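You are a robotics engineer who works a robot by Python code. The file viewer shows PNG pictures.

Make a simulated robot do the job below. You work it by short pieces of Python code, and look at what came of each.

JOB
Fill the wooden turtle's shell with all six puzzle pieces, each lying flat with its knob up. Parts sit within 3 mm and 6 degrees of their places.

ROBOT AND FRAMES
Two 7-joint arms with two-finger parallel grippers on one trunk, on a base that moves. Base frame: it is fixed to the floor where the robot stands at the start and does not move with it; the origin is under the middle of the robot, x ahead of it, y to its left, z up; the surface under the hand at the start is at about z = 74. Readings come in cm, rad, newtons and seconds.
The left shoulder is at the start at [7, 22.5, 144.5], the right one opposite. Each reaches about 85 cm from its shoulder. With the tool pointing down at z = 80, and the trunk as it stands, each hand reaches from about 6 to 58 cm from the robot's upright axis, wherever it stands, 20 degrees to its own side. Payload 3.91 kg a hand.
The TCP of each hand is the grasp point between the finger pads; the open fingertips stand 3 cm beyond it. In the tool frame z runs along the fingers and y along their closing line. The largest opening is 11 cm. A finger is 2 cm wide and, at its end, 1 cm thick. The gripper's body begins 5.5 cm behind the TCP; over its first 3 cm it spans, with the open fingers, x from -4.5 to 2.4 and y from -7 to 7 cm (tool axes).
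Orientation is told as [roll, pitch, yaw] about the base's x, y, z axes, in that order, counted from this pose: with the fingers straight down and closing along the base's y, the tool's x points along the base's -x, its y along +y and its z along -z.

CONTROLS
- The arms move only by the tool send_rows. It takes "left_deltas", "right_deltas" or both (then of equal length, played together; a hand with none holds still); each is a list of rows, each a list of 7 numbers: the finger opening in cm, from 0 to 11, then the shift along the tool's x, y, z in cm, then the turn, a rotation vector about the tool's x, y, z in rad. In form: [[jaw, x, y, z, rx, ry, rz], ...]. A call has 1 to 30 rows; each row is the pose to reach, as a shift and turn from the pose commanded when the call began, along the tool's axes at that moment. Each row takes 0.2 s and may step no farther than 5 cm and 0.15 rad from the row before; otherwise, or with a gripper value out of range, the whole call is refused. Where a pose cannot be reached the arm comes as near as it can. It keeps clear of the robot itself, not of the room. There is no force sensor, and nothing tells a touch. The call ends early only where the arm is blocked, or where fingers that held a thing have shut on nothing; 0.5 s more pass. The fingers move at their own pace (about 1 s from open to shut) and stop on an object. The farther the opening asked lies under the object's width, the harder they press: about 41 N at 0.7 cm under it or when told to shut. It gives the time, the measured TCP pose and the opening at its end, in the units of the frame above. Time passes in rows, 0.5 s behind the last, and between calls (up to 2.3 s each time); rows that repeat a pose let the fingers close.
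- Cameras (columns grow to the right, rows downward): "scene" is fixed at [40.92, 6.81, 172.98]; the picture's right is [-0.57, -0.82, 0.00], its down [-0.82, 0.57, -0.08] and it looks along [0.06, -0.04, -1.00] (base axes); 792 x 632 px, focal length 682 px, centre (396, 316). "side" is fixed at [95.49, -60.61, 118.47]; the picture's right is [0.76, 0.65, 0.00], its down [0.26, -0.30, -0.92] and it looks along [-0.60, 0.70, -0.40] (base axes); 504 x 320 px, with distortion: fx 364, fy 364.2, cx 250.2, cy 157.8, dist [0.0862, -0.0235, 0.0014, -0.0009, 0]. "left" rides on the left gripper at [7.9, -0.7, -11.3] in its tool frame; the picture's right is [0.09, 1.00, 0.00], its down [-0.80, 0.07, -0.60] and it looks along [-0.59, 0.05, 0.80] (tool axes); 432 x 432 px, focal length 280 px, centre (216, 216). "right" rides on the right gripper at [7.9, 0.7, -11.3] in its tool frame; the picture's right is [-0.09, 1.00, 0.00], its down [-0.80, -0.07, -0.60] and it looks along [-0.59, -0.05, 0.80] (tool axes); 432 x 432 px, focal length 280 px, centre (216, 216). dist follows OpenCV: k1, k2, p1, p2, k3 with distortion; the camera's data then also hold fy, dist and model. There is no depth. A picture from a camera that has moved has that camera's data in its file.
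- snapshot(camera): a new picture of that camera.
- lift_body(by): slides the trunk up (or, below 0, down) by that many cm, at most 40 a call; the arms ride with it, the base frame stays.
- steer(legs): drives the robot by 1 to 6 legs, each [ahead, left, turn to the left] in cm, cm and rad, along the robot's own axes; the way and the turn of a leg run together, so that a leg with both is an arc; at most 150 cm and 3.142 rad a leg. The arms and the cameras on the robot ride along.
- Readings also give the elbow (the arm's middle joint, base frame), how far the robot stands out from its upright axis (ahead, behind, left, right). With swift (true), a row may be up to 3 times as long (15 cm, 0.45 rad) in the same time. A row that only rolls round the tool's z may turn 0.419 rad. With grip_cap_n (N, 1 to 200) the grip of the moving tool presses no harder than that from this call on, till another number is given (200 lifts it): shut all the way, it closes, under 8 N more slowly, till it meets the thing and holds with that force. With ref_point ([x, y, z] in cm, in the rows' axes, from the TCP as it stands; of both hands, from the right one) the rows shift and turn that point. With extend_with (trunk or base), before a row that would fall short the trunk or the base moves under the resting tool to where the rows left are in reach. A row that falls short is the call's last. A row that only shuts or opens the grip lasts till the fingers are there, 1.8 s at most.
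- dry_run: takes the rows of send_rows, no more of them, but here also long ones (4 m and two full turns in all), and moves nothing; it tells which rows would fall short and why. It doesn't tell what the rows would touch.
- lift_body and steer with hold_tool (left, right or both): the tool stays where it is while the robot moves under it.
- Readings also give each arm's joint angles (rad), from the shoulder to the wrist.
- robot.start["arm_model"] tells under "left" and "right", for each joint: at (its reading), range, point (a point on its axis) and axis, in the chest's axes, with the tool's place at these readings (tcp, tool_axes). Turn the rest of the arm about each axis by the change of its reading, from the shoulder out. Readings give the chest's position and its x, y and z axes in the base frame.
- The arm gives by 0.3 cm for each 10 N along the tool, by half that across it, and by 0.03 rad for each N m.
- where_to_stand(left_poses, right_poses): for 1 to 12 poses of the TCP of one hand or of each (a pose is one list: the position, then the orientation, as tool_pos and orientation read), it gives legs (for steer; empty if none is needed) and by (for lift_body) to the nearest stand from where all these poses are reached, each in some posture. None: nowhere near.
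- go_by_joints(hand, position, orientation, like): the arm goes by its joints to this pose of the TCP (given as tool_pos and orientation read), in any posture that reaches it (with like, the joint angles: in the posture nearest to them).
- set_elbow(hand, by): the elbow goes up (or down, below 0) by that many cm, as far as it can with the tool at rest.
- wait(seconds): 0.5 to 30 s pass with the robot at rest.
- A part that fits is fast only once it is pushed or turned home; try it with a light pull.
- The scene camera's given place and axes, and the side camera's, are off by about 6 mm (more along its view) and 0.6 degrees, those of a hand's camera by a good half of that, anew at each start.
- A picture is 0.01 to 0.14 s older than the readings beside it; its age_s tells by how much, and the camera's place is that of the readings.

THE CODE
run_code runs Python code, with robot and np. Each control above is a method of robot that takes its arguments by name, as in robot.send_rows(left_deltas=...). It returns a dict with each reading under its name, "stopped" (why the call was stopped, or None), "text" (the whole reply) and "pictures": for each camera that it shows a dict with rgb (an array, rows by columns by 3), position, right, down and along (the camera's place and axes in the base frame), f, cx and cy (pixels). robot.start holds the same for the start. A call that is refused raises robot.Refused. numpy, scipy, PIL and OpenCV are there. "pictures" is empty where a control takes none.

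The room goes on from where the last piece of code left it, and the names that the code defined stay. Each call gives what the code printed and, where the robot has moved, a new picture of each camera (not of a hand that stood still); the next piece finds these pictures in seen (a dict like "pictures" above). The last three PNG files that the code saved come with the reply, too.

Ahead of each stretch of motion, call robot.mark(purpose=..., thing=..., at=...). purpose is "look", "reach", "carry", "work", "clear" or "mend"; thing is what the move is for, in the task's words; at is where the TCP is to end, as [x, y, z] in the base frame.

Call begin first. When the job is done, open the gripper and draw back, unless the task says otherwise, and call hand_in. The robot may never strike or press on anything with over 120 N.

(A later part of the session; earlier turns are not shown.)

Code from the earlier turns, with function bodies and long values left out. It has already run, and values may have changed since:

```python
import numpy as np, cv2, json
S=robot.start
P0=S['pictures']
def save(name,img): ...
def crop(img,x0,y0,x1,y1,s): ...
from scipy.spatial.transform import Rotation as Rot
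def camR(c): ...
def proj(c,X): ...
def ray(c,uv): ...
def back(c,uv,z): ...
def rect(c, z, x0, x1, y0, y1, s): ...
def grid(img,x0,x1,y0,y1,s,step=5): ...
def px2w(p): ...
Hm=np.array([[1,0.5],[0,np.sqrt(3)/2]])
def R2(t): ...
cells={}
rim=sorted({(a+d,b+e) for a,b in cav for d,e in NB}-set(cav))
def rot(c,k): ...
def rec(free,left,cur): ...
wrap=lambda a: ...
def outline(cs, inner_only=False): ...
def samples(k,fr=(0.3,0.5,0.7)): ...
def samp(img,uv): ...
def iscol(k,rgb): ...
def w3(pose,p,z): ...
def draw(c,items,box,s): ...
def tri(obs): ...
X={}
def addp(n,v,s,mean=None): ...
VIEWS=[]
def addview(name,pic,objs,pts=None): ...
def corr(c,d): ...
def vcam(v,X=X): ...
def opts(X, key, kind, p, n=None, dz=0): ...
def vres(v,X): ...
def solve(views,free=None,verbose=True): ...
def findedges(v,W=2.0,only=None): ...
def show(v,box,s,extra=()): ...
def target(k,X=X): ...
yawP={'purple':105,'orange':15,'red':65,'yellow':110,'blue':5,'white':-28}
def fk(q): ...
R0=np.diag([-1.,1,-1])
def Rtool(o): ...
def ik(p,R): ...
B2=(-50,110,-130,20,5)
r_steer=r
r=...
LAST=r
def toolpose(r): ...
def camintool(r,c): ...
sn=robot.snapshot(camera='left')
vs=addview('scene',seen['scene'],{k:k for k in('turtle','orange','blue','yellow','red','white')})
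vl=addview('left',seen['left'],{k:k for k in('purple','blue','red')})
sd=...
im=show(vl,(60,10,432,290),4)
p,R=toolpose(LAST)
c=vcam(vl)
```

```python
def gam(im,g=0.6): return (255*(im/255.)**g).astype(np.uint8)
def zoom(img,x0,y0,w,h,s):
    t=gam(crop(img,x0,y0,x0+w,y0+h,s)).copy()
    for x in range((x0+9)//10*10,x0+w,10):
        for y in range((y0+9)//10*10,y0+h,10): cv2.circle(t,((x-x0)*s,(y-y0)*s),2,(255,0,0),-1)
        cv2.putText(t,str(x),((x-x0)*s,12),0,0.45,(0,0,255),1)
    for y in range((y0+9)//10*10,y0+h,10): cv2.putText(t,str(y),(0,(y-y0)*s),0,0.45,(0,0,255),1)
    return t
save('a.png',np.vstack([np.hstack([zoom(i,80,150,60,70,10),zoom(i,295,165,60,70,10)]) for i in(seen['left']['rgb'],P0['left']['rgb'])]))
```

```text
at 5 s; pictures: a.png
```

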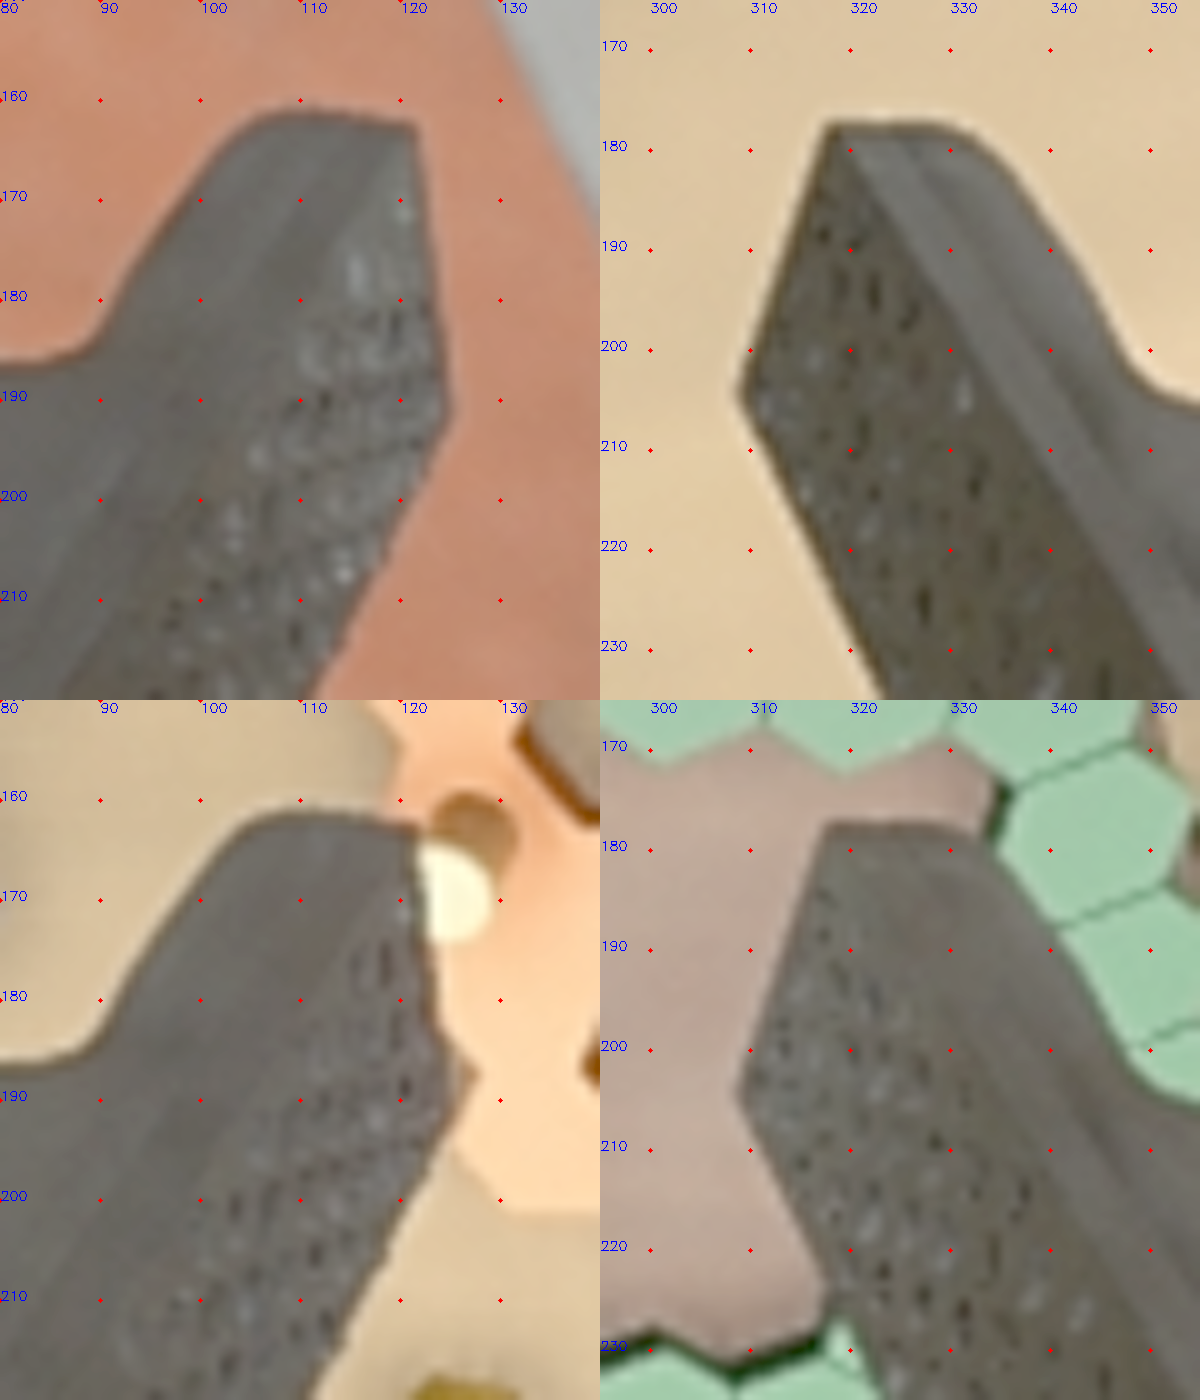

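```python
CTp=np.array([7.88,-0.69,-11.28]); CTR=(camintool(S,P0['left'])[1]+camintool(LAST,seen['left'])[1])/2
u,_,vt=np.linalg.svd(CTR); CTR=u@vt
def mkcam(p,R,pic):
    o=dict(pic); o['position']=p+R@CTp; o['right'],o['down'],o['along']=CTR@R.T; return o
def esttool(r,pic):
    p,R=toolpose(r); Rc=camR(pic).T@CTR; pc=pic['position']-Rc@CTp
    return (p+pc)/2,Rc
def vtool(v,X=X):
    c=corr(v['pic'],X['v%d'%v['id']]); R=camR(c).T@CTR; return c['position']-R@CTp,R
VIEWS[2]['pic']=mkcam(*esttool(S,P0['left']),P0['left']); vl['pic']=mkcam(*esttool(LAST,seen['left']),seen['left'])
addp('fing',[0.9,3.0,5.5],[0.1,0.04,0.02])
FUV=np.array([(121.5,162.3),(125.3,191.3),(317.7,177.2),(308.7,204.5)])
vf={'name':'fingers','id':-1}
_vres=vres
def vres(v,X):
    if v['name']!='fingers': return _vres(v,X)
    w,z,y=X['fing']; c=corr(mkcam(np.zeros(3),np.eye(3),P0['left']),X['cam_left'])
    return ((proj(c,np.array([[w,-y,z],[-w,-y,z],[w,y,z],[-w,y,z]]))-FUV)/0.5).ravel()
sd=solve(VIEWS+[vf])
for n in X: print(n,X[n],sd[n])
def eul(R): return Rot.from_matrix(R@R0).as_euler('xyz')
def fkw(r):
    p,R=fk(r['left_joint angles']); A=np.array(r['chest axes']).T; return A@p+r['chest position'],eul(A@R)
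print(vtool(vl)[0],eul(vtool(vl)[1]),fkw(LAST),fkw(r_steer))
CMD={'p':np.array([50.6,-24.33,86.0]),'R':Rtool([0,0.003,-0.303]),'jaw':11.0}
def torows(path):
    return [[float(j)]+(CMD['R'].T@(p-CMD['p'])).tolist()+Rot.from_matrix(CMD['R'].T@R).as_rotvec().tolist() for p,R,j in path]
LOG=[]
def run(path,**kw):
    global LAST
    r=robot.send_rows(left_deltas=torows(path),**kw); LAST=r
    CMD['p'],CMD['R'],CMD['jaw']=np.array(path[-1][0]),path[-1][1],path[-1][2]
    LOG.append((dict(CMD),r))
    print('t',r['time_s'],'stopped',r['stopped'],'| cmd',CMD['p'],eul(CMD['R']),'| read',r['left_tool_pos'],r['left_orientation'],'gap',r['left_finger_gap'],'q',r['left_joint angles'],'trunk',r['trunk travel left (down, up)'])
    if r['stopped']: print(r['text']); raise RuntimeError('stopped')
    return r
ss=lambda t:(lambda u:u*u*(3-2*u))(np.clip(t,0,1))
def line(p1,o1,jaw,n,p0=None,o0=None):
    p0=CMD['p'] if p0 is None else np.array(p0); o0=eul(CMD['R']) if o0 is None else np.array(o0)
    return [(p0+(np.array(p1)-p0)*ss(i/n),Rtool(o0+(np.array(o1)-o0)*ss(i/n)),jaw) for i in range(1,n+1)]
path=line([*X['purple'][:2],X['zp'][0]+6.2],[0,0,np.radians(-69)],3.6,10)
print(robot.dry_run(left_deltas=torows(path))['text'])
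```

```text
scene 0 386 med px 0.15
side 1 328 med px 0.15
left 2 373 med px 0.16
right 3 111 med px 0.22
scene 4 350 med px 0.13
left 5 84 med px 0.23
fingers -1 8 med px 0.09
a [2.597] [0.008]
zp [75.693] [0.121]
zr [76.401] [0.124]
hk [1.951] [0.024]
g [0.067] [0.003]
gr [0.05] [0.003]
orange [52.397  1.877  0.102] [0.08  0.063 0.003]
blue [49.989 -7.898 -0.315] [0.074 0.059 0.003]
purple [ 52.778 -21.394  -1.428] [0.08  0.071 0.003]
yellow [68.494  1.788  1.901] [0.112 0.073 0.005]
red [ 68.509 -12.127   2.469] [0.11  0.071 0.004]
white [ 72.413 -21.886   2.952] [0.121 0.086 0.006]
turtle [56.324 33.076 -1.534] [0.109 0.124 0.002]
cam_scene [-0.222  0.064  0.701  0.005  0.002  0.001] [0.208 0.211 0.199 0.002 0.002 0.002]
cam_side [-0.054  0.449  0.05  -0.001  0.002 -0.004] [0.152 0.148 0.236 0.001 0.002 0.001]
cam_left [-0.214 -0.278 -0.008  0.003 -0.001  0.002] [0.035 0.038 0.075 0.002 0.002 0.001]
cam_right [ 0.007  0.082  0.217  0.002 -0.     0.004] [0.125 0.133 0.121 0.003 0.003 0.002]
v2 [ 0.011 -0.04  -0.008  0.    -0.     0.001] [0.066 0.059 0.059 0.001 0.001 0.001]
v3 [ 0.001  0.008  0.007  0.    -0.     0.001] [0.068 0.068 0.069 0.001 0.001 0.001]
v5 [-0.003  0.04  -0.015 -0.     0.    -0.001] [0.064 0.057 0.06  0.001 0.001 0.001]
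fing [0.934 2.989 5.506] [0.017 0.039 0.019]
[ 50.68  -24.213  86.05 ] [-0.001  0.003 -0.303] (array([ 50.395, -24.082,  86.162]), array([-0.001, -0.002, -0.304])) (array([ 50.547, -24.254, 101.074]), array([-0.   , -0.001, -0.302]))
left hand would fall short: row 2, 3, 4, 5, 6, 7, 8, 9, 10 (row 2: the arm would meet the robot's body; short by 0.4 cm and 0.052 rad; another posture of the arm reaches the last pose; with extend_with the robot looks for a place from which the rows are in reach)
at 5 s; pictures: scene, side
```

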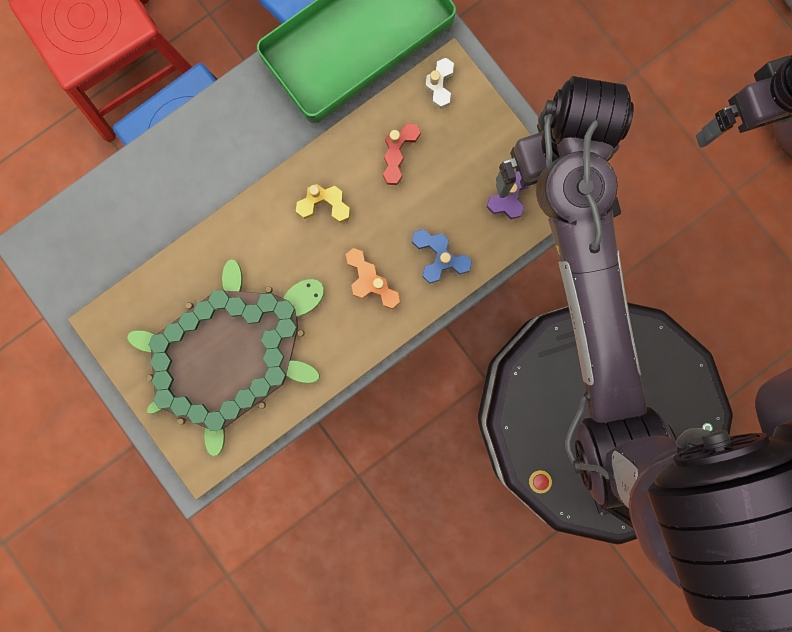

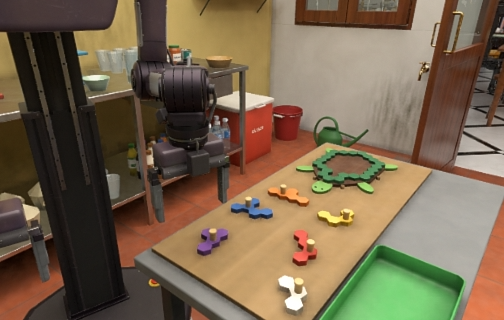

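```python
def dry(path): return robot.dry_run(left_deltas=torows(path))['text']
pp=[*X['purple'][:2],X['zp'][0]+6.2]
print('no yaw:',dry(line(pp,[0,0,-0.303],3.6,10)))
print('yaw only -:',dry(line(CMD['p'],[0,0,-1.2],3.6,10)))
print('yaw only +:',dry(line(CMD['p'],[0,0,2.0],3.6,25)))
print('yaw +:',dry(line(pp,[0,0,0.6],3.6,10)))
for k in yawP:
    for nm,xy in(('pick',X[k][:2]),('place',target(k)[:2])):
        p=np.array([*xy,81.]); y0=0.9 if nm=='pick' else 1.6
        a=line(p,[0,0,y0],3.6,4); ys=np.arange(y0-0.15,-2.2,-0.15)[:26]
        print(k,nm,y0,dry(a+[(p,Rtool([0,0,y]),3.6) for y in ys])[:260])
```

```text
no yaw: every row is in reach
yaw only -: left hand would fall short: row 2, 3, 4, 5, 6, 7, 8, 9, 10 (row 2: the arm would meet the robot's body; short by 0.0 cm and 0.052 rad; another posture of the arm reaches the last pose; with extend_with the robot looks for a place from which the rows are in reach)
yaw only +: every row is in reach
yaw +: every row is in reach
purple pick 0.9 every row is in reach
purple place 1.6 every row is in reach
orange pick 0.9 every row is in reach
orange place 1.6 every row is in reach
red pick 0.9 every row is in reach
red place 1.6 every row is in reach
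yellow pick 0.9 every row is in reach
yellow place 1.6 every row is in reach
blue pick 0.9 every row is in reach
blue place 1.6 every row is in reach
white pick 0.9 every row is in reach
white place 1.6 every row is in reach
at 5 s; pictures: scene, side
```

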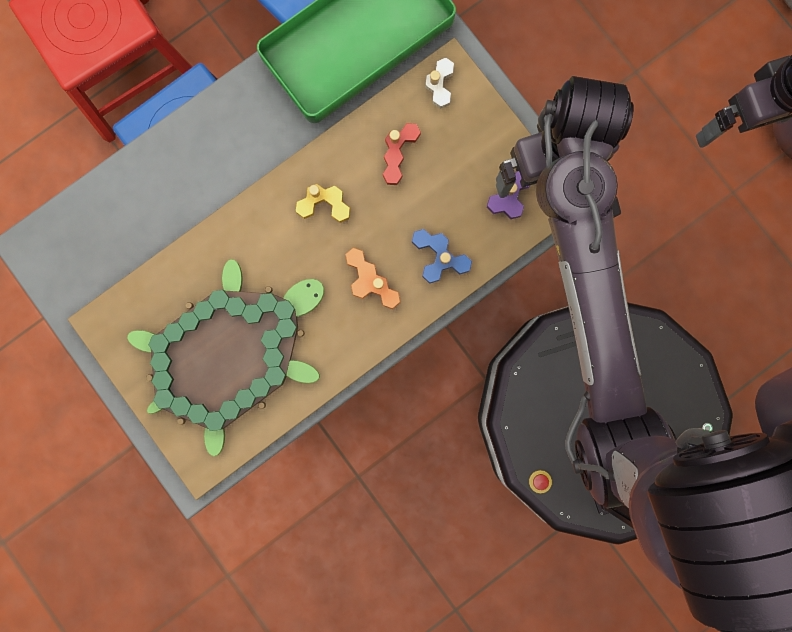

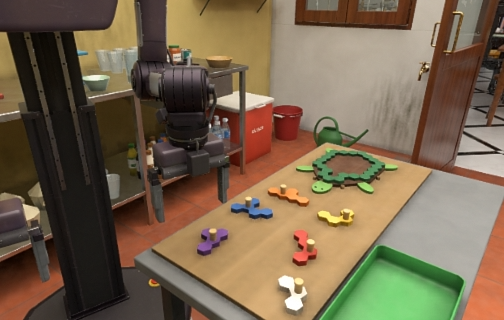

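```python
def blend(p1,o1,jaw,n,tp=(0,1),to=(0,1)):
    p0=CMD['p']; o0=eul(CMD['R']); f=lambda t,w:ss((t-w[0])/(w[1]-w[0]))
    return [(p0+(np.array(p1)-p0)*f(i/n,tp),Rtool(o0+(np.array(o1)-o0)*f(i/n,to)),jaw) for i in range(1,n+1)]
def steps(path):
    P=[CMD['p']]+[a[0] for a in path]; R=[CMD['R']]+[a[1] for a in path]
    return max(np.linalg.norm(P[i+1]-P[i]) for i in range(len(path))),max(Rot.from_matrix(R[i].T@R[i+1]).magnitude() for i in range(len(path)))
ok=False
for n,tp,to in[(11,(0,0.7),(0.17,1)),(12,(0,0.55),(0.24,1)),(13,(0,0.45),(0.3,1))]:
    path=blend(pp,[0,0,np.radians(-67)],3.6,n,tp,to); t=dry(path); print(steps(path),t)
    if t.startswith('every'): ok=True; break
if ok:
    robot.mark(purpose='reach',thing='purple puzzle piece',at=[float(pp[0]),float(pp[1]),79.05])
    run(path)
```

```text
(np.float64(1.0562197755279705), 0.14174188545992633) left hand would fall short: row 6, 7, 8, 9, 10, 11 (row 6: the arm would meet the robot's body; short by 0.7 cm and 0.105 rad; another posture of the arm reaches the last pose; with extend_with the robot looks for a place from which the rows are in reach)
(np.float64(1.2354568680156308), 0.14190027355312868) every row is in reach
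t 7.8 stopped None | cmd [ 52.778 -21.394  81.893] [ 0.     0.    -1.169] | read [52.86, -21.32, 81.86] [-0.004, 0.005, -0.669] gap 3.63 q [-0.003, -0.091, 0.072, 1.667, -0.782, -1.696, 0.339] trunk [-79.0, 15.0]
at 8 s; pictures: scene, left, side
```

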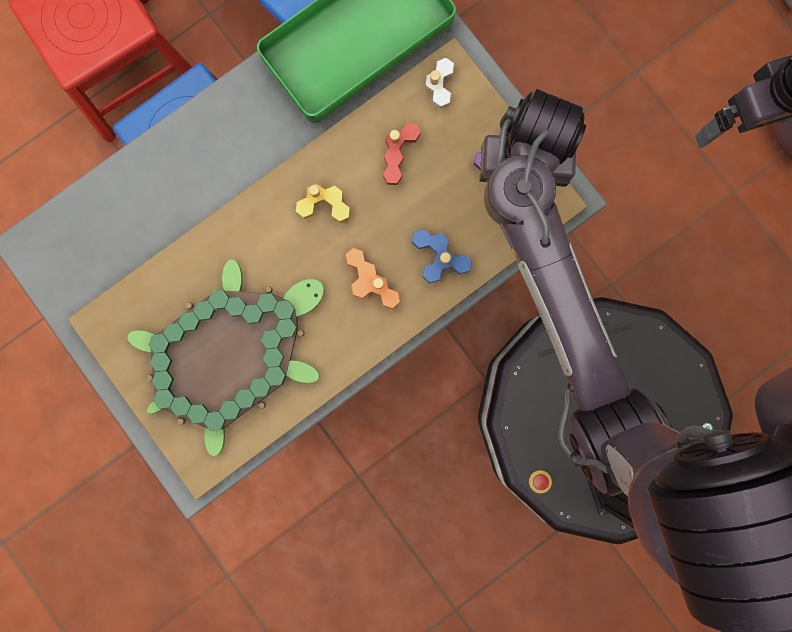

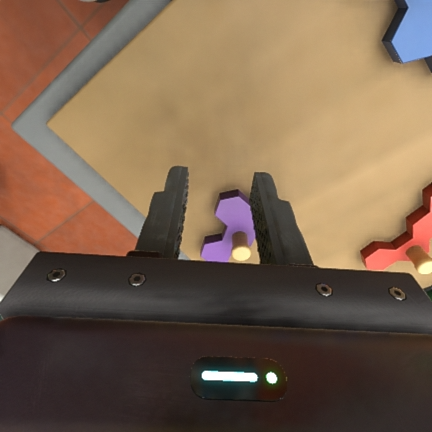

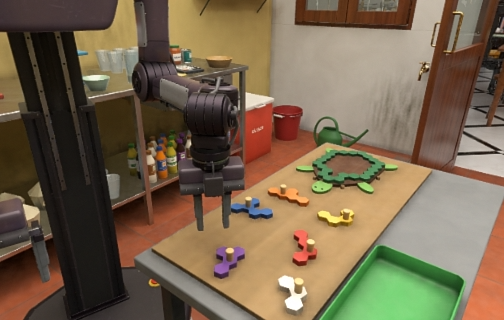

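```python
print(LAST['text']); print(np.array(torows([(CMD['p'],CMD['R'],3.6)])))
print(LAST['pictures'].keys())
print({a:b for a,b in seen['left'].items() if a!='rgb'})
print(fkw(LAST)); print(esttool(LAST,seen['left'])[0],eul(esttool(LAST,seen['left'])[1]))
for p,R,j in path: print(p,eul(R))
save('a.png',crop(seen['side']['rgb'],130,60,380,320,5))
```

```text
time_s: 7.8
left_tool_pos: [52.86, -21.32, 81.86]
left_orientation: [-0.004, 0.005, -0.669]
left_finger_gap: 3.63
left_joint angles: [-0.003, -0.091, 0.072, 1.667, -0.782, -1.696, 0.339]
left_elbow: [20.67, -8.39, 99.52]
left hand out of reach, approached as far as the arm can: row 8 (row 8: the arm would meet the robot's body; short by 0.0 cm and 0.14 rad)
right_tool_pos: [41.04, -52.39, 81.67]
right_orientation: [0.0, 0.001, -0.303]
right_finger_gap: 11.0
right_joint angles: [-0.105, 0.033, -0.216, 1.773, 0.108, -1.663, 0.112]
right_elbow: [4.76, -48.65, 99.59]
left joints allow a turn about the tool's z of: [0.0, -4.189]
trunk travel left (down, up): [-79.0, 15.0]
robot x, y, heading: [6.57, -24.85, -0.306]
stands out: [48.6, 26.5, 28.5, 28.6]
chest position: [6.68, -24.82, 129.47]
chest axes: [[0.9544, -0.2984, -0.0027], [0.2984, 0.9545, 0.0], [0.0026, -0.0008, 1.0]]
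[[3.6 0.  0.  0.  0.  0.  0. ]]
dict_keys([])
{'position': array([ 46.25, -16.88,  93.17]), 'right': array([ 0.55 ,  0.835, -0.001]), 'down': array([ 0.675, -0.444,  0.59 ]), 'along': array([ 0.492, -0.325, -0.808]), 'f': 279.6, 'cx': 216.0, 'cy': 216.0, 'age_s': 0.044}
(array([ 52.484, -21.157,  82.001]), array([-0.003,  0.001, -0.67 ]))
[ 52.814 -21.256  81.842] [-0.002  0.008 -0.67 ]
[ 50.735 -24.148  85.746] [-0.     0.003 -0.303]
[ 51.079 -23.685  85.097] [-0.     0.003 -0.303]
[ 51.541 -23.062  84.226] [ 0.     0.003 -0.303]
[ 52.03  -22.402  83.303] [-0.     0.003 -0.339]
[ 52.456 -21.828  82.5  ] [-0.     0.003 -0.422]
[ 52.727 -21.462  81.989] [-0.     0.002 -0.538]
[ 52.778 -21.394  81.893] [-0.     0.002 -0.674]
[ 52.778 -21.394  81.893] [ 0.     0.001 -0.816]
[ 52.778 -21.394  81.893] [-0.     0.001 -0.95 ]
[ 52.778 -21.394  81.893] [ 0.     0.    -1.063]
[ 52.778 -21.394  81.893] [ 0.    0.   -1.14]
[ 52.778 -21.394  81.893] [ 0.     0.    -1.169]
at 8 s; pictures: a.png
```

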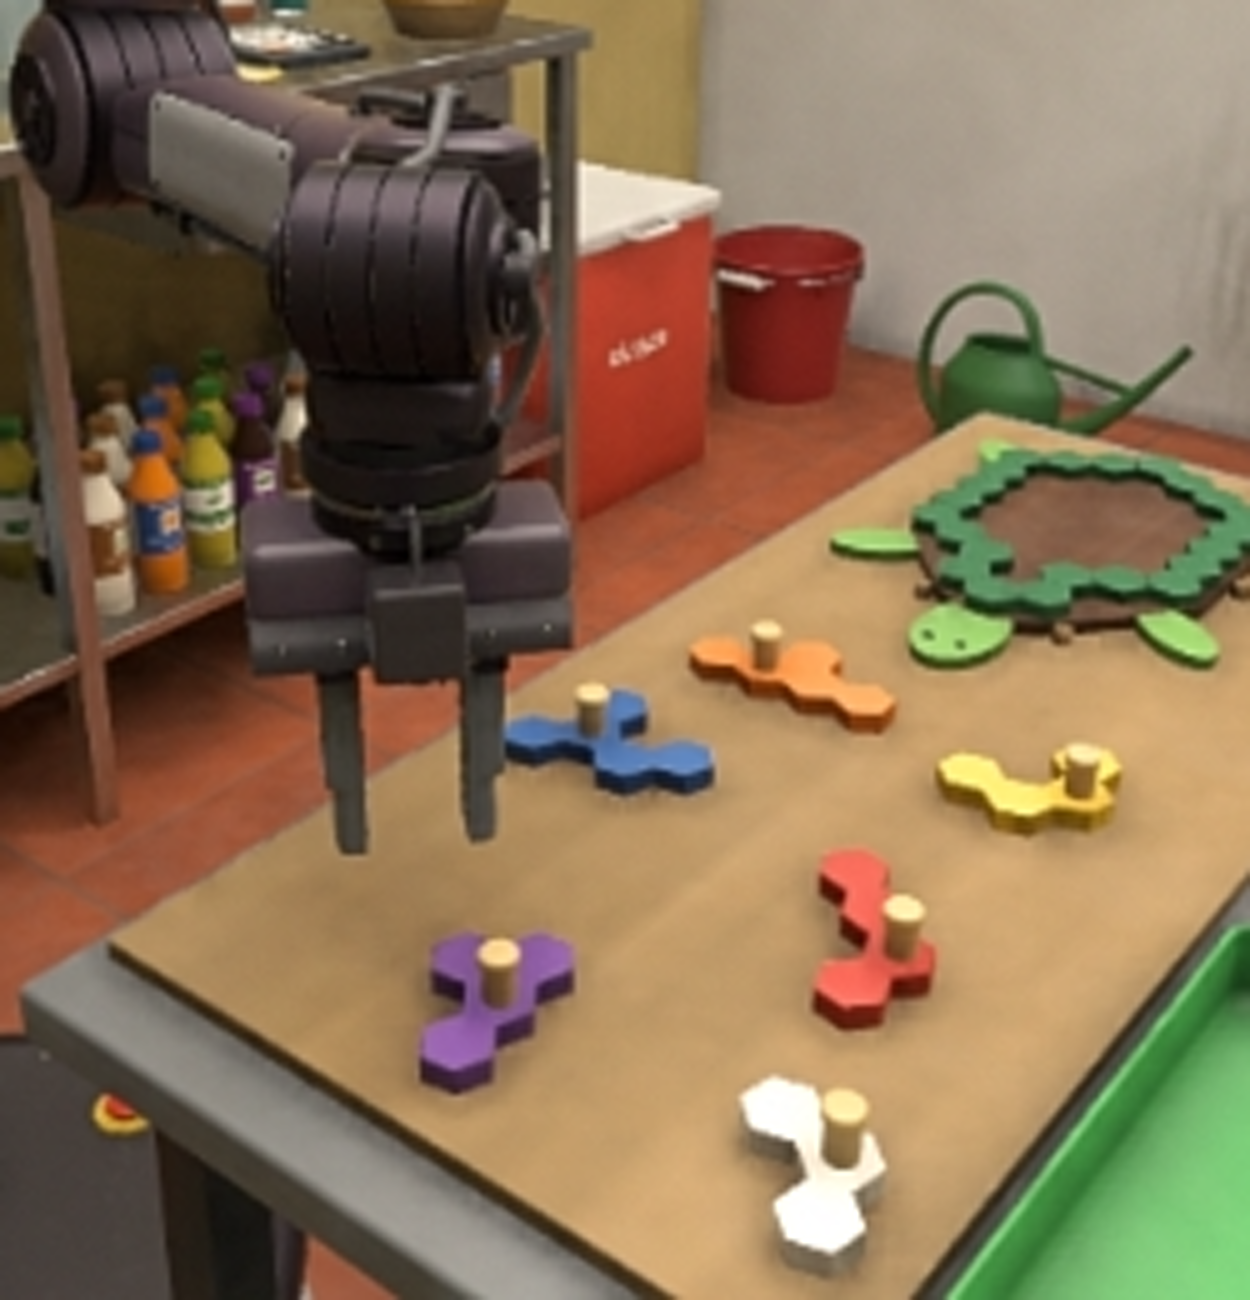

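```python
print('zero row:',robot.dry_run(left_deltas=[[3.6,0,0,0,0,0,0]])['text'])
print('+0.04:',robot.dry_run(left_deltas=[[3.6,0,0,0,0,0,0.04]])['text'])
print('+0.1:',robot.dry_run(left_deltas=[[3.6,0,0,0,0,0,0.1]])['text'])
CMD['p'],CMD['R']=path[6][0],path[6][1]
PIC={c:robot.snapshot(camera=c)['pictures'][c] for c in('scene','side','left')}
v6=addview('left',mkcam(*esttool(LAST,PIC['left']),PIC['left']),{'purple2':'purple','blue':'blue','red':'red'})
v7=addview('side',PIC['side'],{'purple2':'purple',**{k:k for k in('turtle','orange','blue','yellow','red','white')}})
kt=back(vcam(v6),(241.3,254),X['zp'][0]+X['hk'][0]); print(kt,back(vcam(v7),(130+499/5,60+952/5),X['zp'][0]+X['hk'][0]))
addp('purple2',[kt[0],kt[1],X['purple'][2]],[5,5,1])
for W in(5,3,1.5):
    findedges(v6,W); findedges(v7,min(W,2)); solve([v6,v7],free=['purple2','v%d'%v6['id']],verbose=False)
sd=solve(VIEWS+[vf])
for n in ['a','zp','zr','purple','purple2','turtle','cam_left','v6']: print(n,X[n],sd[n])
im=show(v7,(150,130,400,320),6); p,R=vtool(v6)
for sy in(-1,1):
    for uv in proj(vcam(v7),np.array([[-0.93,1.8*sy,3],[-0.93,2.7*sy,3]])@R.T+p): cv2.circle(im,tuple(((uv-(150,130))*6).astype(int).tolist()),3,(0,255,0),-1)
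save('a.png',im); save('b.png',show(v6,(100,0,432,290),4))
```

```text
zero row: every row is in reach
+0.04: every row is in reach
+0.1: every row is in reach
[ 59.286 -23.525  77.644] [ 59.196 -23.507  77.644]
scene 0 386 med px 0.14
side 1 328 med px 0.15
left 2 373 med px 0.16
right 3 111 med px 0.22
scene 4 350 med px 0.13
left 5 84 med px 0.24
left 6 66 med px 0.17
side 7 308 med px 0.14
fingers -1 8 med px 0.11
a [2.597] [0.007]
zp [75.721] [0.107]
zr [76.423] [0.109]
purple [ 52.788 -21.371  -1.428] [0.066 0.056 0.003]
purple2 [ 59.235 -23.513  -1.39 ] [0.077 0.065 0.006]
turtle [56.341 33.074 -1.534] [0.103 0.116 0.002]
cam_left [-0.217 -0.291 -0.002  0.002 -0.001  0.002] [0.032 0.037 0.074 0.002 0.002 0.001]
v6 [-0.036 -0.018  0.017 -0.001  0.    -0.001] [0.049 0.05  0.052 0.001 0.001 0.001]
at 8 s; pictures: scene, side, a.png, b.png
```

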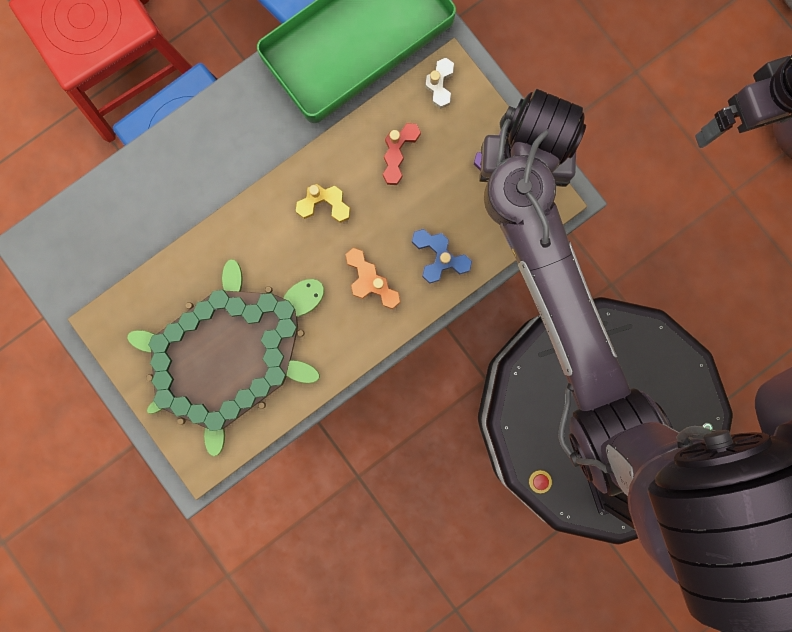

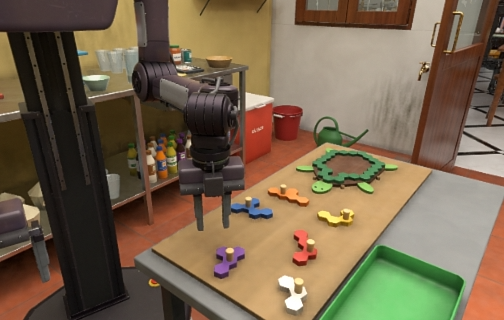

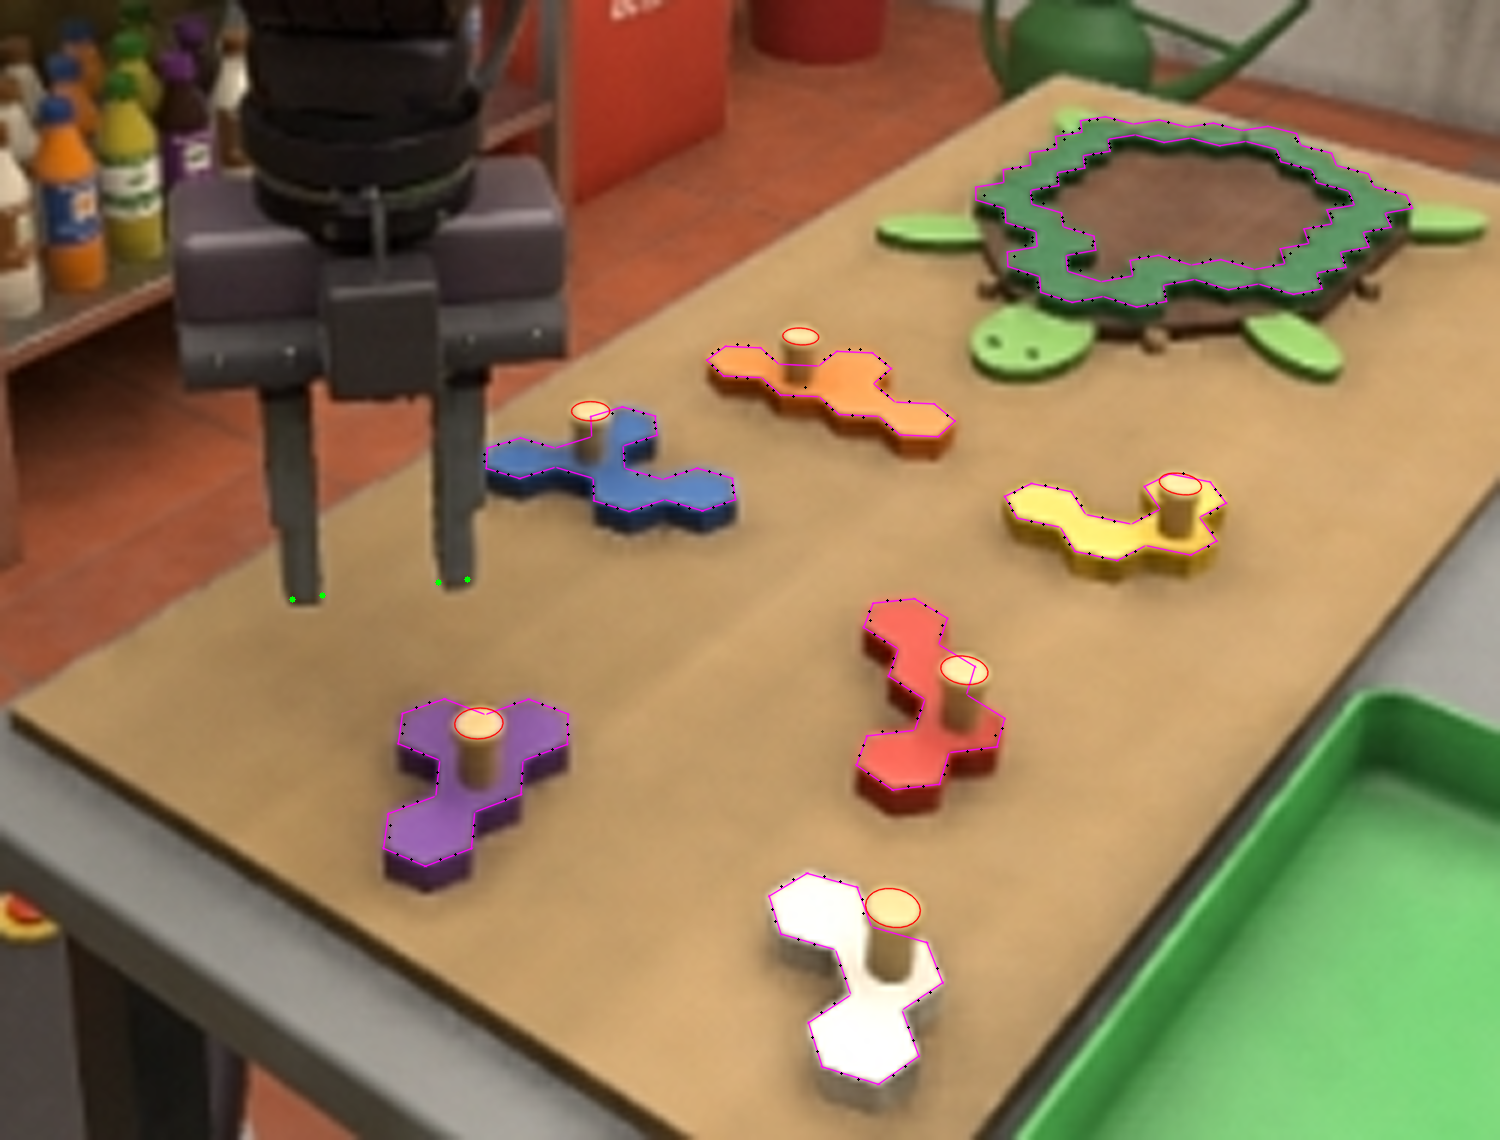

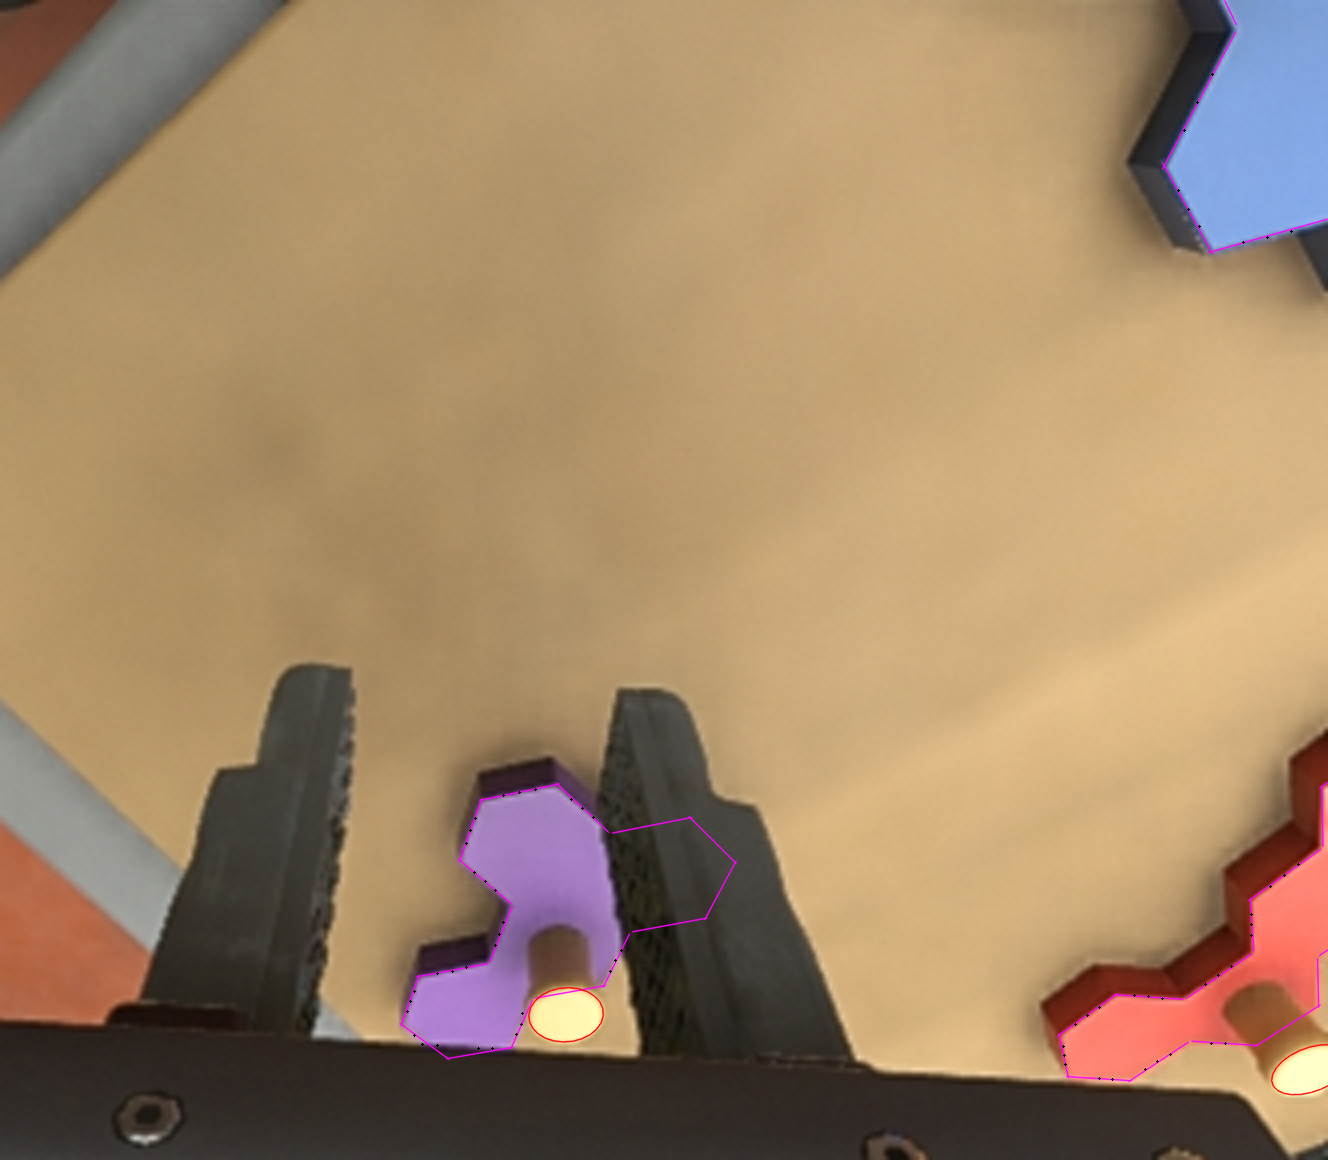

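```python
def run(path,**kw):
    global LAST
    r=robot.send_rows(left_deltas=torows(path),**kw); LAST=r
    CMD['p'],CMD['R'],CMD['jaw']=np.array(path[-1][0]),path[-1][1],path[-1][2]
    LOG.append((dict(CMD),r))
    print('t',r['time_s'],'| cmd',CMD['p'],eul(CMD['R']),'| read',r['left_tool_pos'],r['left_orientation'],'gap',r['left_finger_gap'],'q',r['left_joint angles'],'trunk',r['trunk travel left (down, up)'])
    if r['stopped'] or 'out of reach' in r['text'] or 'short' in r['text']: print(r['text']); raise RuntimeError('stopped')
    return r
pp=[*X['purple2'][:2],X['zp'][0]+5.8]
path=blend(pp,[0,0,-0.35],3.6,6); t=dry(path); print(steps(path),t)
assert t.startswith('every')
robot.mark(purpose='mend',thing='purple puzzle piece',at=[float(pp[0]),float(pp[1]),79.1])
run(path)
```

```text
(np.float64(1.6386147361731251), 0.0779245421772078) every row is in reach
t 9.5 | cmd [ 59.235 -23.513  81.521] [ 0.    0.   -0.35] | read [59.21, -23.52, 81.54] [0.001, 0.003, -0.353] gap 3.63 q [0.201, -0.037, -0.002, 1.429, -0.576, -1.639, 0.532] trunk [-79.0, 15.0]
at 9 s; pictures: scene, left, side
```

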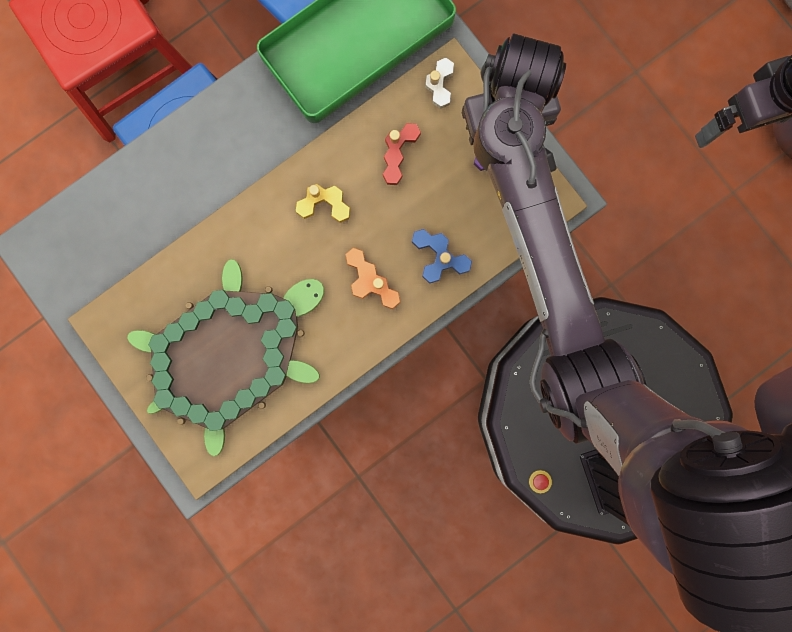

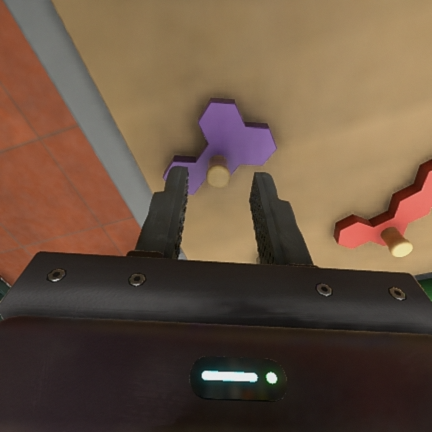

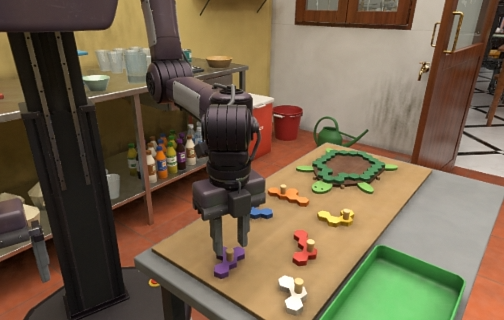

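```python
def gripmask(img):
    g=cv2.GaussianBlur(img,(0,0),1.0).astype(float); mx=g.max(-1); mn=g.min(-1)
    m=((mx<95)&(mx-mn<16)).astype(np.uint8); m[:158]=0; m[268:]=1
    m=cv2.morphologyEx(m,cv2.MORPH_OPEN,np.ones((7,7),np.uint8))
    return cv2.dilate(m,np.ones((9,9),np.uint8))>0
def fingermask(gap):
    c=corr(mkcam(np.zeros(3),np.eye(3),P0['left']),X['cam_left']); m=np.zeros((432,432),np.uint8)
    for sy in(-1,1):
        for z0,z1,th,w in[(3,0.5,1.0,0.97),(1.0,-6,1.5,1.0)]:
            q=np.array([[x,sy*(gap/2+y),z] for x in(-w,w) for y in(0,th) for z in(z0,z1)])
            cv2.fillConvexPoly(m,cv2.convexHull(proj(c,q).astype(np.int32)),1)
    cv2.fillConvexPoly(m,np.array([[0,243],[432,270],[432,432],[0,432]]),1)
    return cv2.dilate(m,np.ones((7,7),np.uint8))>0
def leftview(objs):
    pic=robot.snapshot(camera='left')['pictures']['left']
    pic=dict(pic); pic['rgb']=np.mean([pic['rgb']]+[robot.snapshot(camera='left')['pictures']['left']['rgb'] for _ in range(2)],0).round().astype(np.uint8)
    p,R=esttool(LAST,pic); v=addview('left',mkcam(p,R,pic),objs); v['mask']=fingermask(LAST['left_finger_gap']); v['cmd']=dict(CMD); return v
def rel(v,key,kind):
    p,R=vtool(v); return R.T@(opts(X,key,kind,np.zeros(2))-p)
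v=leftview({'purple2':'purple','red':'red'})
for W in(4,2,1.5):
    findedges(v,W); solve([v],free=['v%d'%v['id']],verbose=False)
sd=solve(VIEWS+[vf])
for n in ['a','zp','zr','purple2','turtle','cam_left','v%d'%v['id']]: print(n,X[n],sd[n])
print(vtool(v)[0],eul(vtool(v)[1]),'knob base in tool',rel(v,'purple2','purple'))
save('a.png',show(v,(130,70,432,280),5))
```

```text
scene 0 386 med px 0.14
side 1 328 med px 0.15
left 2 373 med px 0.16
right 3 111 med px 0.23
scene 4 350 med px 0.14
left 5 84 med px 0.22
left 6 66 med px 0.17
side 7 308 med px 0.16
left 8 70 med px 0.24
fingers -1 8 med px 0.1
a [2.599] [0.006]
zp [75.668] [0.099]
zr [76.371] [0.101]
purple2 [ 59.258 -23.569  -1.392] [0.065 0.051 0.004]
turtle [56.37  33.106 -1.534] [0.098 0.11  0.002]
cam_left [-0.211 -0.281  0.003  0.003 -0.001  0.002] [0.031 0.037 0.074 0.001 0.002 0.001]
v8 [ 0.044  0.003 -0.022  0.    -0.     0.   ] [0.046 0.045 0.047 0.001 0.001 0.001]
[ 59.241 -23.446  81.536] [-0.001  0.004 -0.353] knob base in tool [-0.083 -0.1    5.867]
at 9 s; pictures: a.png
```

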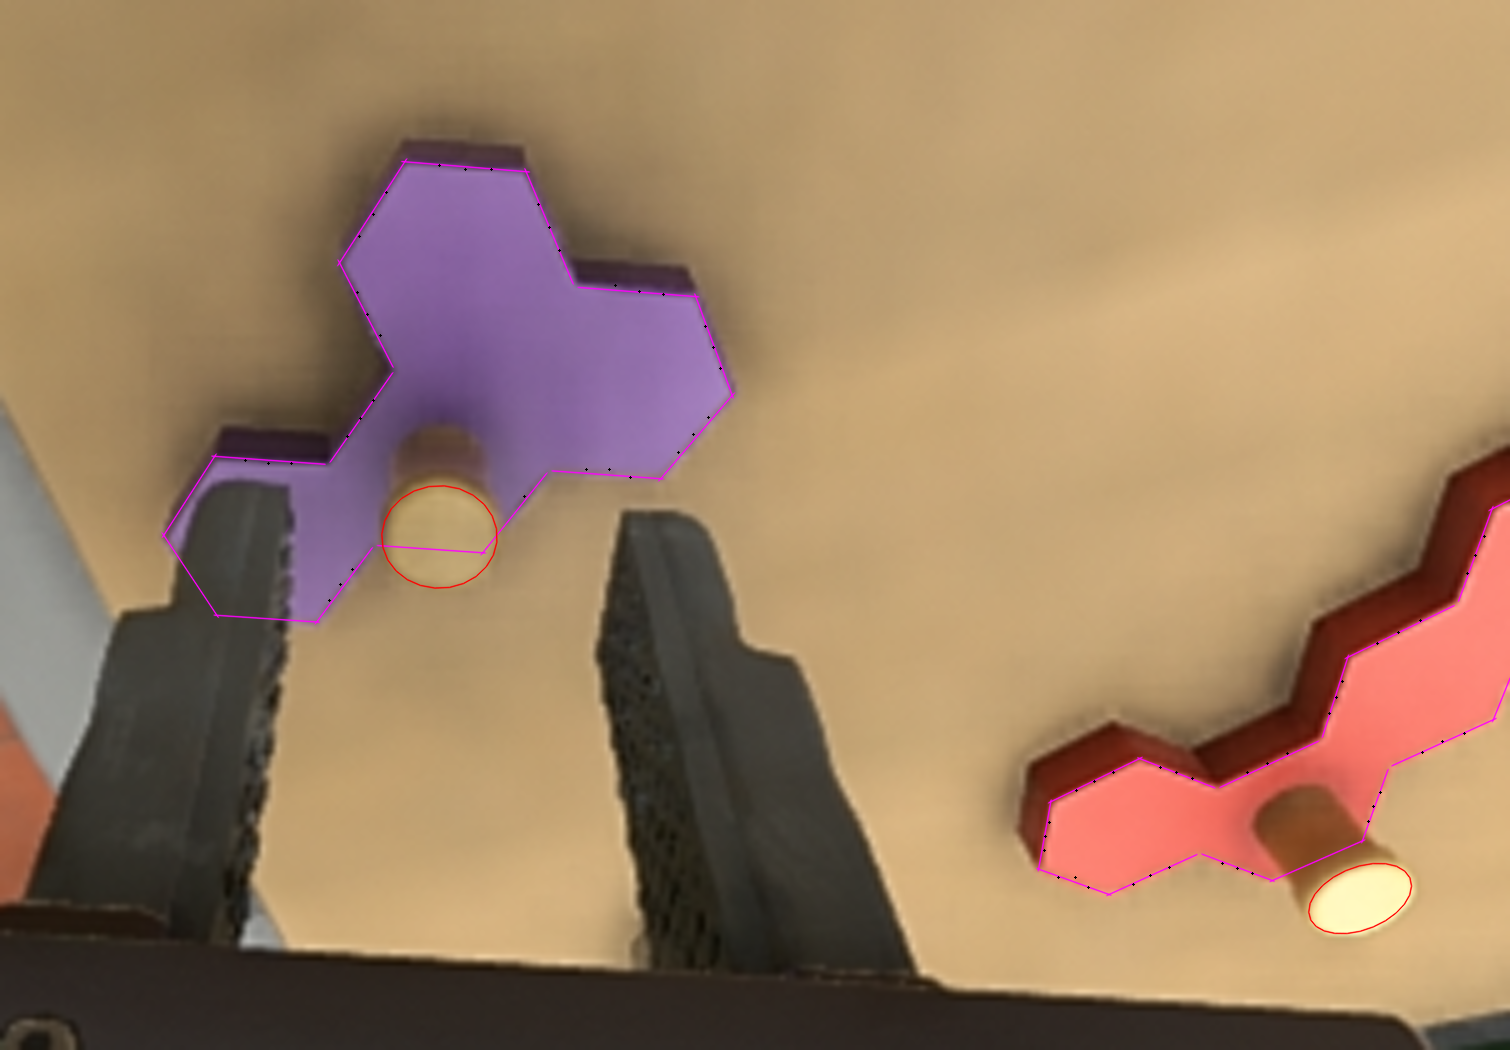

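```python
GZ=3.35
def grasp(v,key,kind):
    d=rel(v,key,kind)-[0,0,GZ]; p=CMD['p']+CMD['R']@d; assert np.linalg.norm(d[:2])<0.8
    path=blend(p,eul(CMD['R']),CMD['jaw'],4)+[(p,CMD['R'],0.0)]
    robot.mark(purpose='reach',thing=kind+' puzzle piece',at=p.round(2).tolist())
    return run(path,grip_cap_n=25)
r=grasp(v,'purple2','purple')
```

```text
t 12.0 | cmd [ 59.278 -23.636  79.003] [ 0.    0.   -0.35] | read [59.31, -23.44, 79.01] [-0.001, 0.001, -0.346] gap 1.33 q [0.209, -0.003, -0.038, 1.353, -0.55, -1.56, 0.546] trunk [-79.0, 15.0]
at 12 s; pictures: scene, left, side
```

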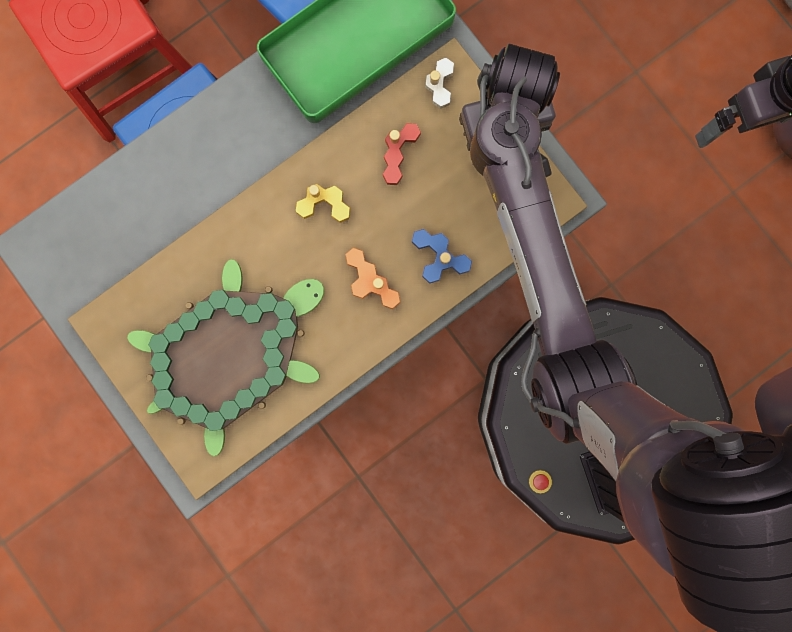

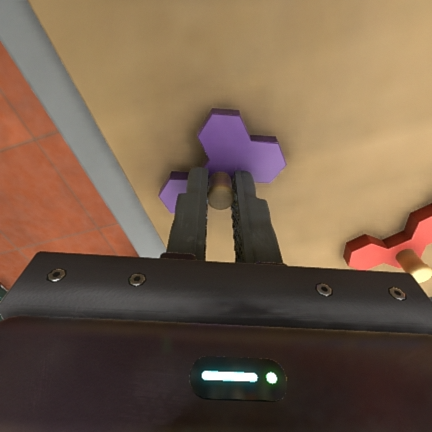

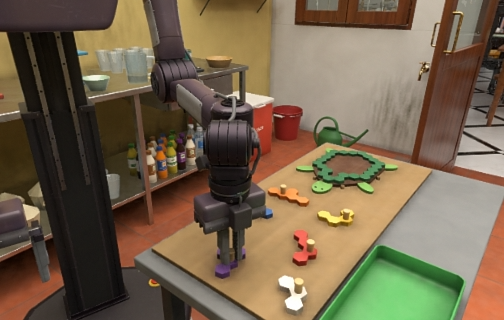

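```python
def piecepose(key):
    po=X[key]
    if len(po)==3: return opts(X,key,'x',np.zeros(2)),Rot.from_euler('z',po[2]).as_matrix()
    return np.array([po[0],po[1],po[3]]),Rot.from_rotvec([po[4],po[5],0]).as_matrix()@Rot.from_euler('z',po[2]).as_matrix()
def inhand(v,key):
    p,R=vtool(v); q,Q=piecepose(key); return R.T@(q-p),R.T@Q
def hprint(h): return h[0],Rot.from_matrix(R0@h[1]).as_euler('zyx')
CUR={k:k for k in cells}; CUR['purple']='purple2'
def aftergrasp(kind,others):
    key=kind+'_g'; addp(key,X[CUR[kind]],[0.3,0.3,0.1])
    v=leftview({key:kind,**{CUR.get(k,k):k for k in others}})
    for W in(4,2,1.5):
        findedges(v,W); solve([v],free=[key,'v%d'%v['id']],verbose=False)
    r=vres(v,X); print('n',len(r),'med',np.median(np.abs(r))*0.5,'moved',X[key]-X[CUR[kind]],'tool',vtool(v)[0],eul(vtool(v)[1]))
    h=inhand(v,key); print('in hand',hprint(h)); return v,h
v,HAND=aftergrasp('purple',['red'])
def withbottom(v,box,s,h=1.0):
    im=show(v,box,s); c=vcam(v)
    for key,kind in v['objs'].items():
        p,n=samples(kind,(0.2,0.5,0.8))
        for uv in proj(c,opts(X,key,kind,p,n,-h)): 
            if np.abs(uv).max()<2000: cv2.circle(im,tuple(((uv-box[:2])*s-0.5).round().astype(int).tolist()),1,(0,255,255),-1)
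    return im
save('a.png',withbottom(v,(130,80,432,290),5))
def trap(t,a,b,e=0.2):
    u=np.clip((t-a)/(b-a),0,1); k=1/(1-e)
    return k*u*u/(2*e) if u<e else (1-k*(1-u)**2/(2*e) if u>1-e else k*(u-e/2))
def arc(p1,o1,jaw,n,zt,up=0.2,dn=0.2,txy=(0.06,0.94),tr=(0.06,0.97),e=0.2):
    p0=CMD['p']; o0=eul(CMD['R']); o0[2]=unyaw(o0[2]); o1=np.array(o1,float); out=[]
    for i in range(1,n+1):
        t=i/n; xy=p0[:2]+(np.array(p1[:2])-p0[:2])*ss((t-txy[0])/(txy[1]-txy[0]))
        z=p0[2]+(zt-p0[2])*ss(t/up)+(p1[2]-zt)*ss((t-1+dn)/dn)
        out.append((np.array([*xy,z]),Rtool(o0+(o1-o0)*trap(t,*tr,e)),jaw))
    return out
unyaw=lambda y:(y+2.3)%(2*np.pi)-2.3
def toolfor(kind,h,ztop,tg=None):
    t=target(kind) if tg is None else tg; R=Rot.from_euler('z',t[2]).as_matrix()@h[1].T
    o=eul(R); o[2]=unyaw(o[2]); return np.array([t[0],t[1],ztop])-R@h[0],o
def clearance(path,kind,h):
    # least height of the carried piece (or the fingertips) over anything within reach sideways
    obs=[(opts(X,'turtle','turtle',Hm@np.array(c)),1.5) for c in rim]
    for k,key in CUR.items():
        if k==kind and h is not None: continue
        obs+=[(opts(X,key,k,Hm@np.array(c)),1.5) for c in cells[k]]+[(opts(X,key,k,np.zeros(2),None,2.0),0.7)]
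    out=[]
    for p,R,j in path:
        pts=[p+R@(h[0]+h[1]@np.array([*(Hm@np.array(c)*2.6),-1.0])) for c in cells[kind]] if h is not None else [p+R@np.array([0,s*(j/2+0.5),3]) for s in(-1,1)]
        out.append(min([q[2]-o[2] for q in pts for o,r in obs if np.linalg.norm(q[:2]-o[:2])<r+(2.3 if h is not None else 1.3)]+[9]))
    return np.round(out,1)
p1,o1=toolfor('purple',HAND,X['zr'][0]+1.9); o1[:2]=0; print(p1,o1)
path=arc(p1,o1,0.0,27,84.0,e=0.15); print(steps(path),dry(path),clearance(path,'purple',HAND))
```

```text
n 49 med 0.266645033610521 moved [0.06  0.107 0.02 ] tool [ 59.281 -23.483  79.133] [-0.001  0.004 -0.345]
in hand (array([-0.042,  0.037,  3.465]), array([-1.027, -0.004,  0.001]))
[52.195 25.164 81.736] [0.    0.    2.634]
(np.float64(3.1112485381438977), 0.14287179592577676) every row is in reach [9.  9.  9.  9.  9.  9.  9.  9.  3.9 3.9 3.9 3.9 1.9 1.9 1.9 3.9 3.2 3.2 3.2 3.2 3.2 3.1 2.8 2.2 1.6 1.1 0.9]
at 12 s; pictures: scene, side, a.png
```

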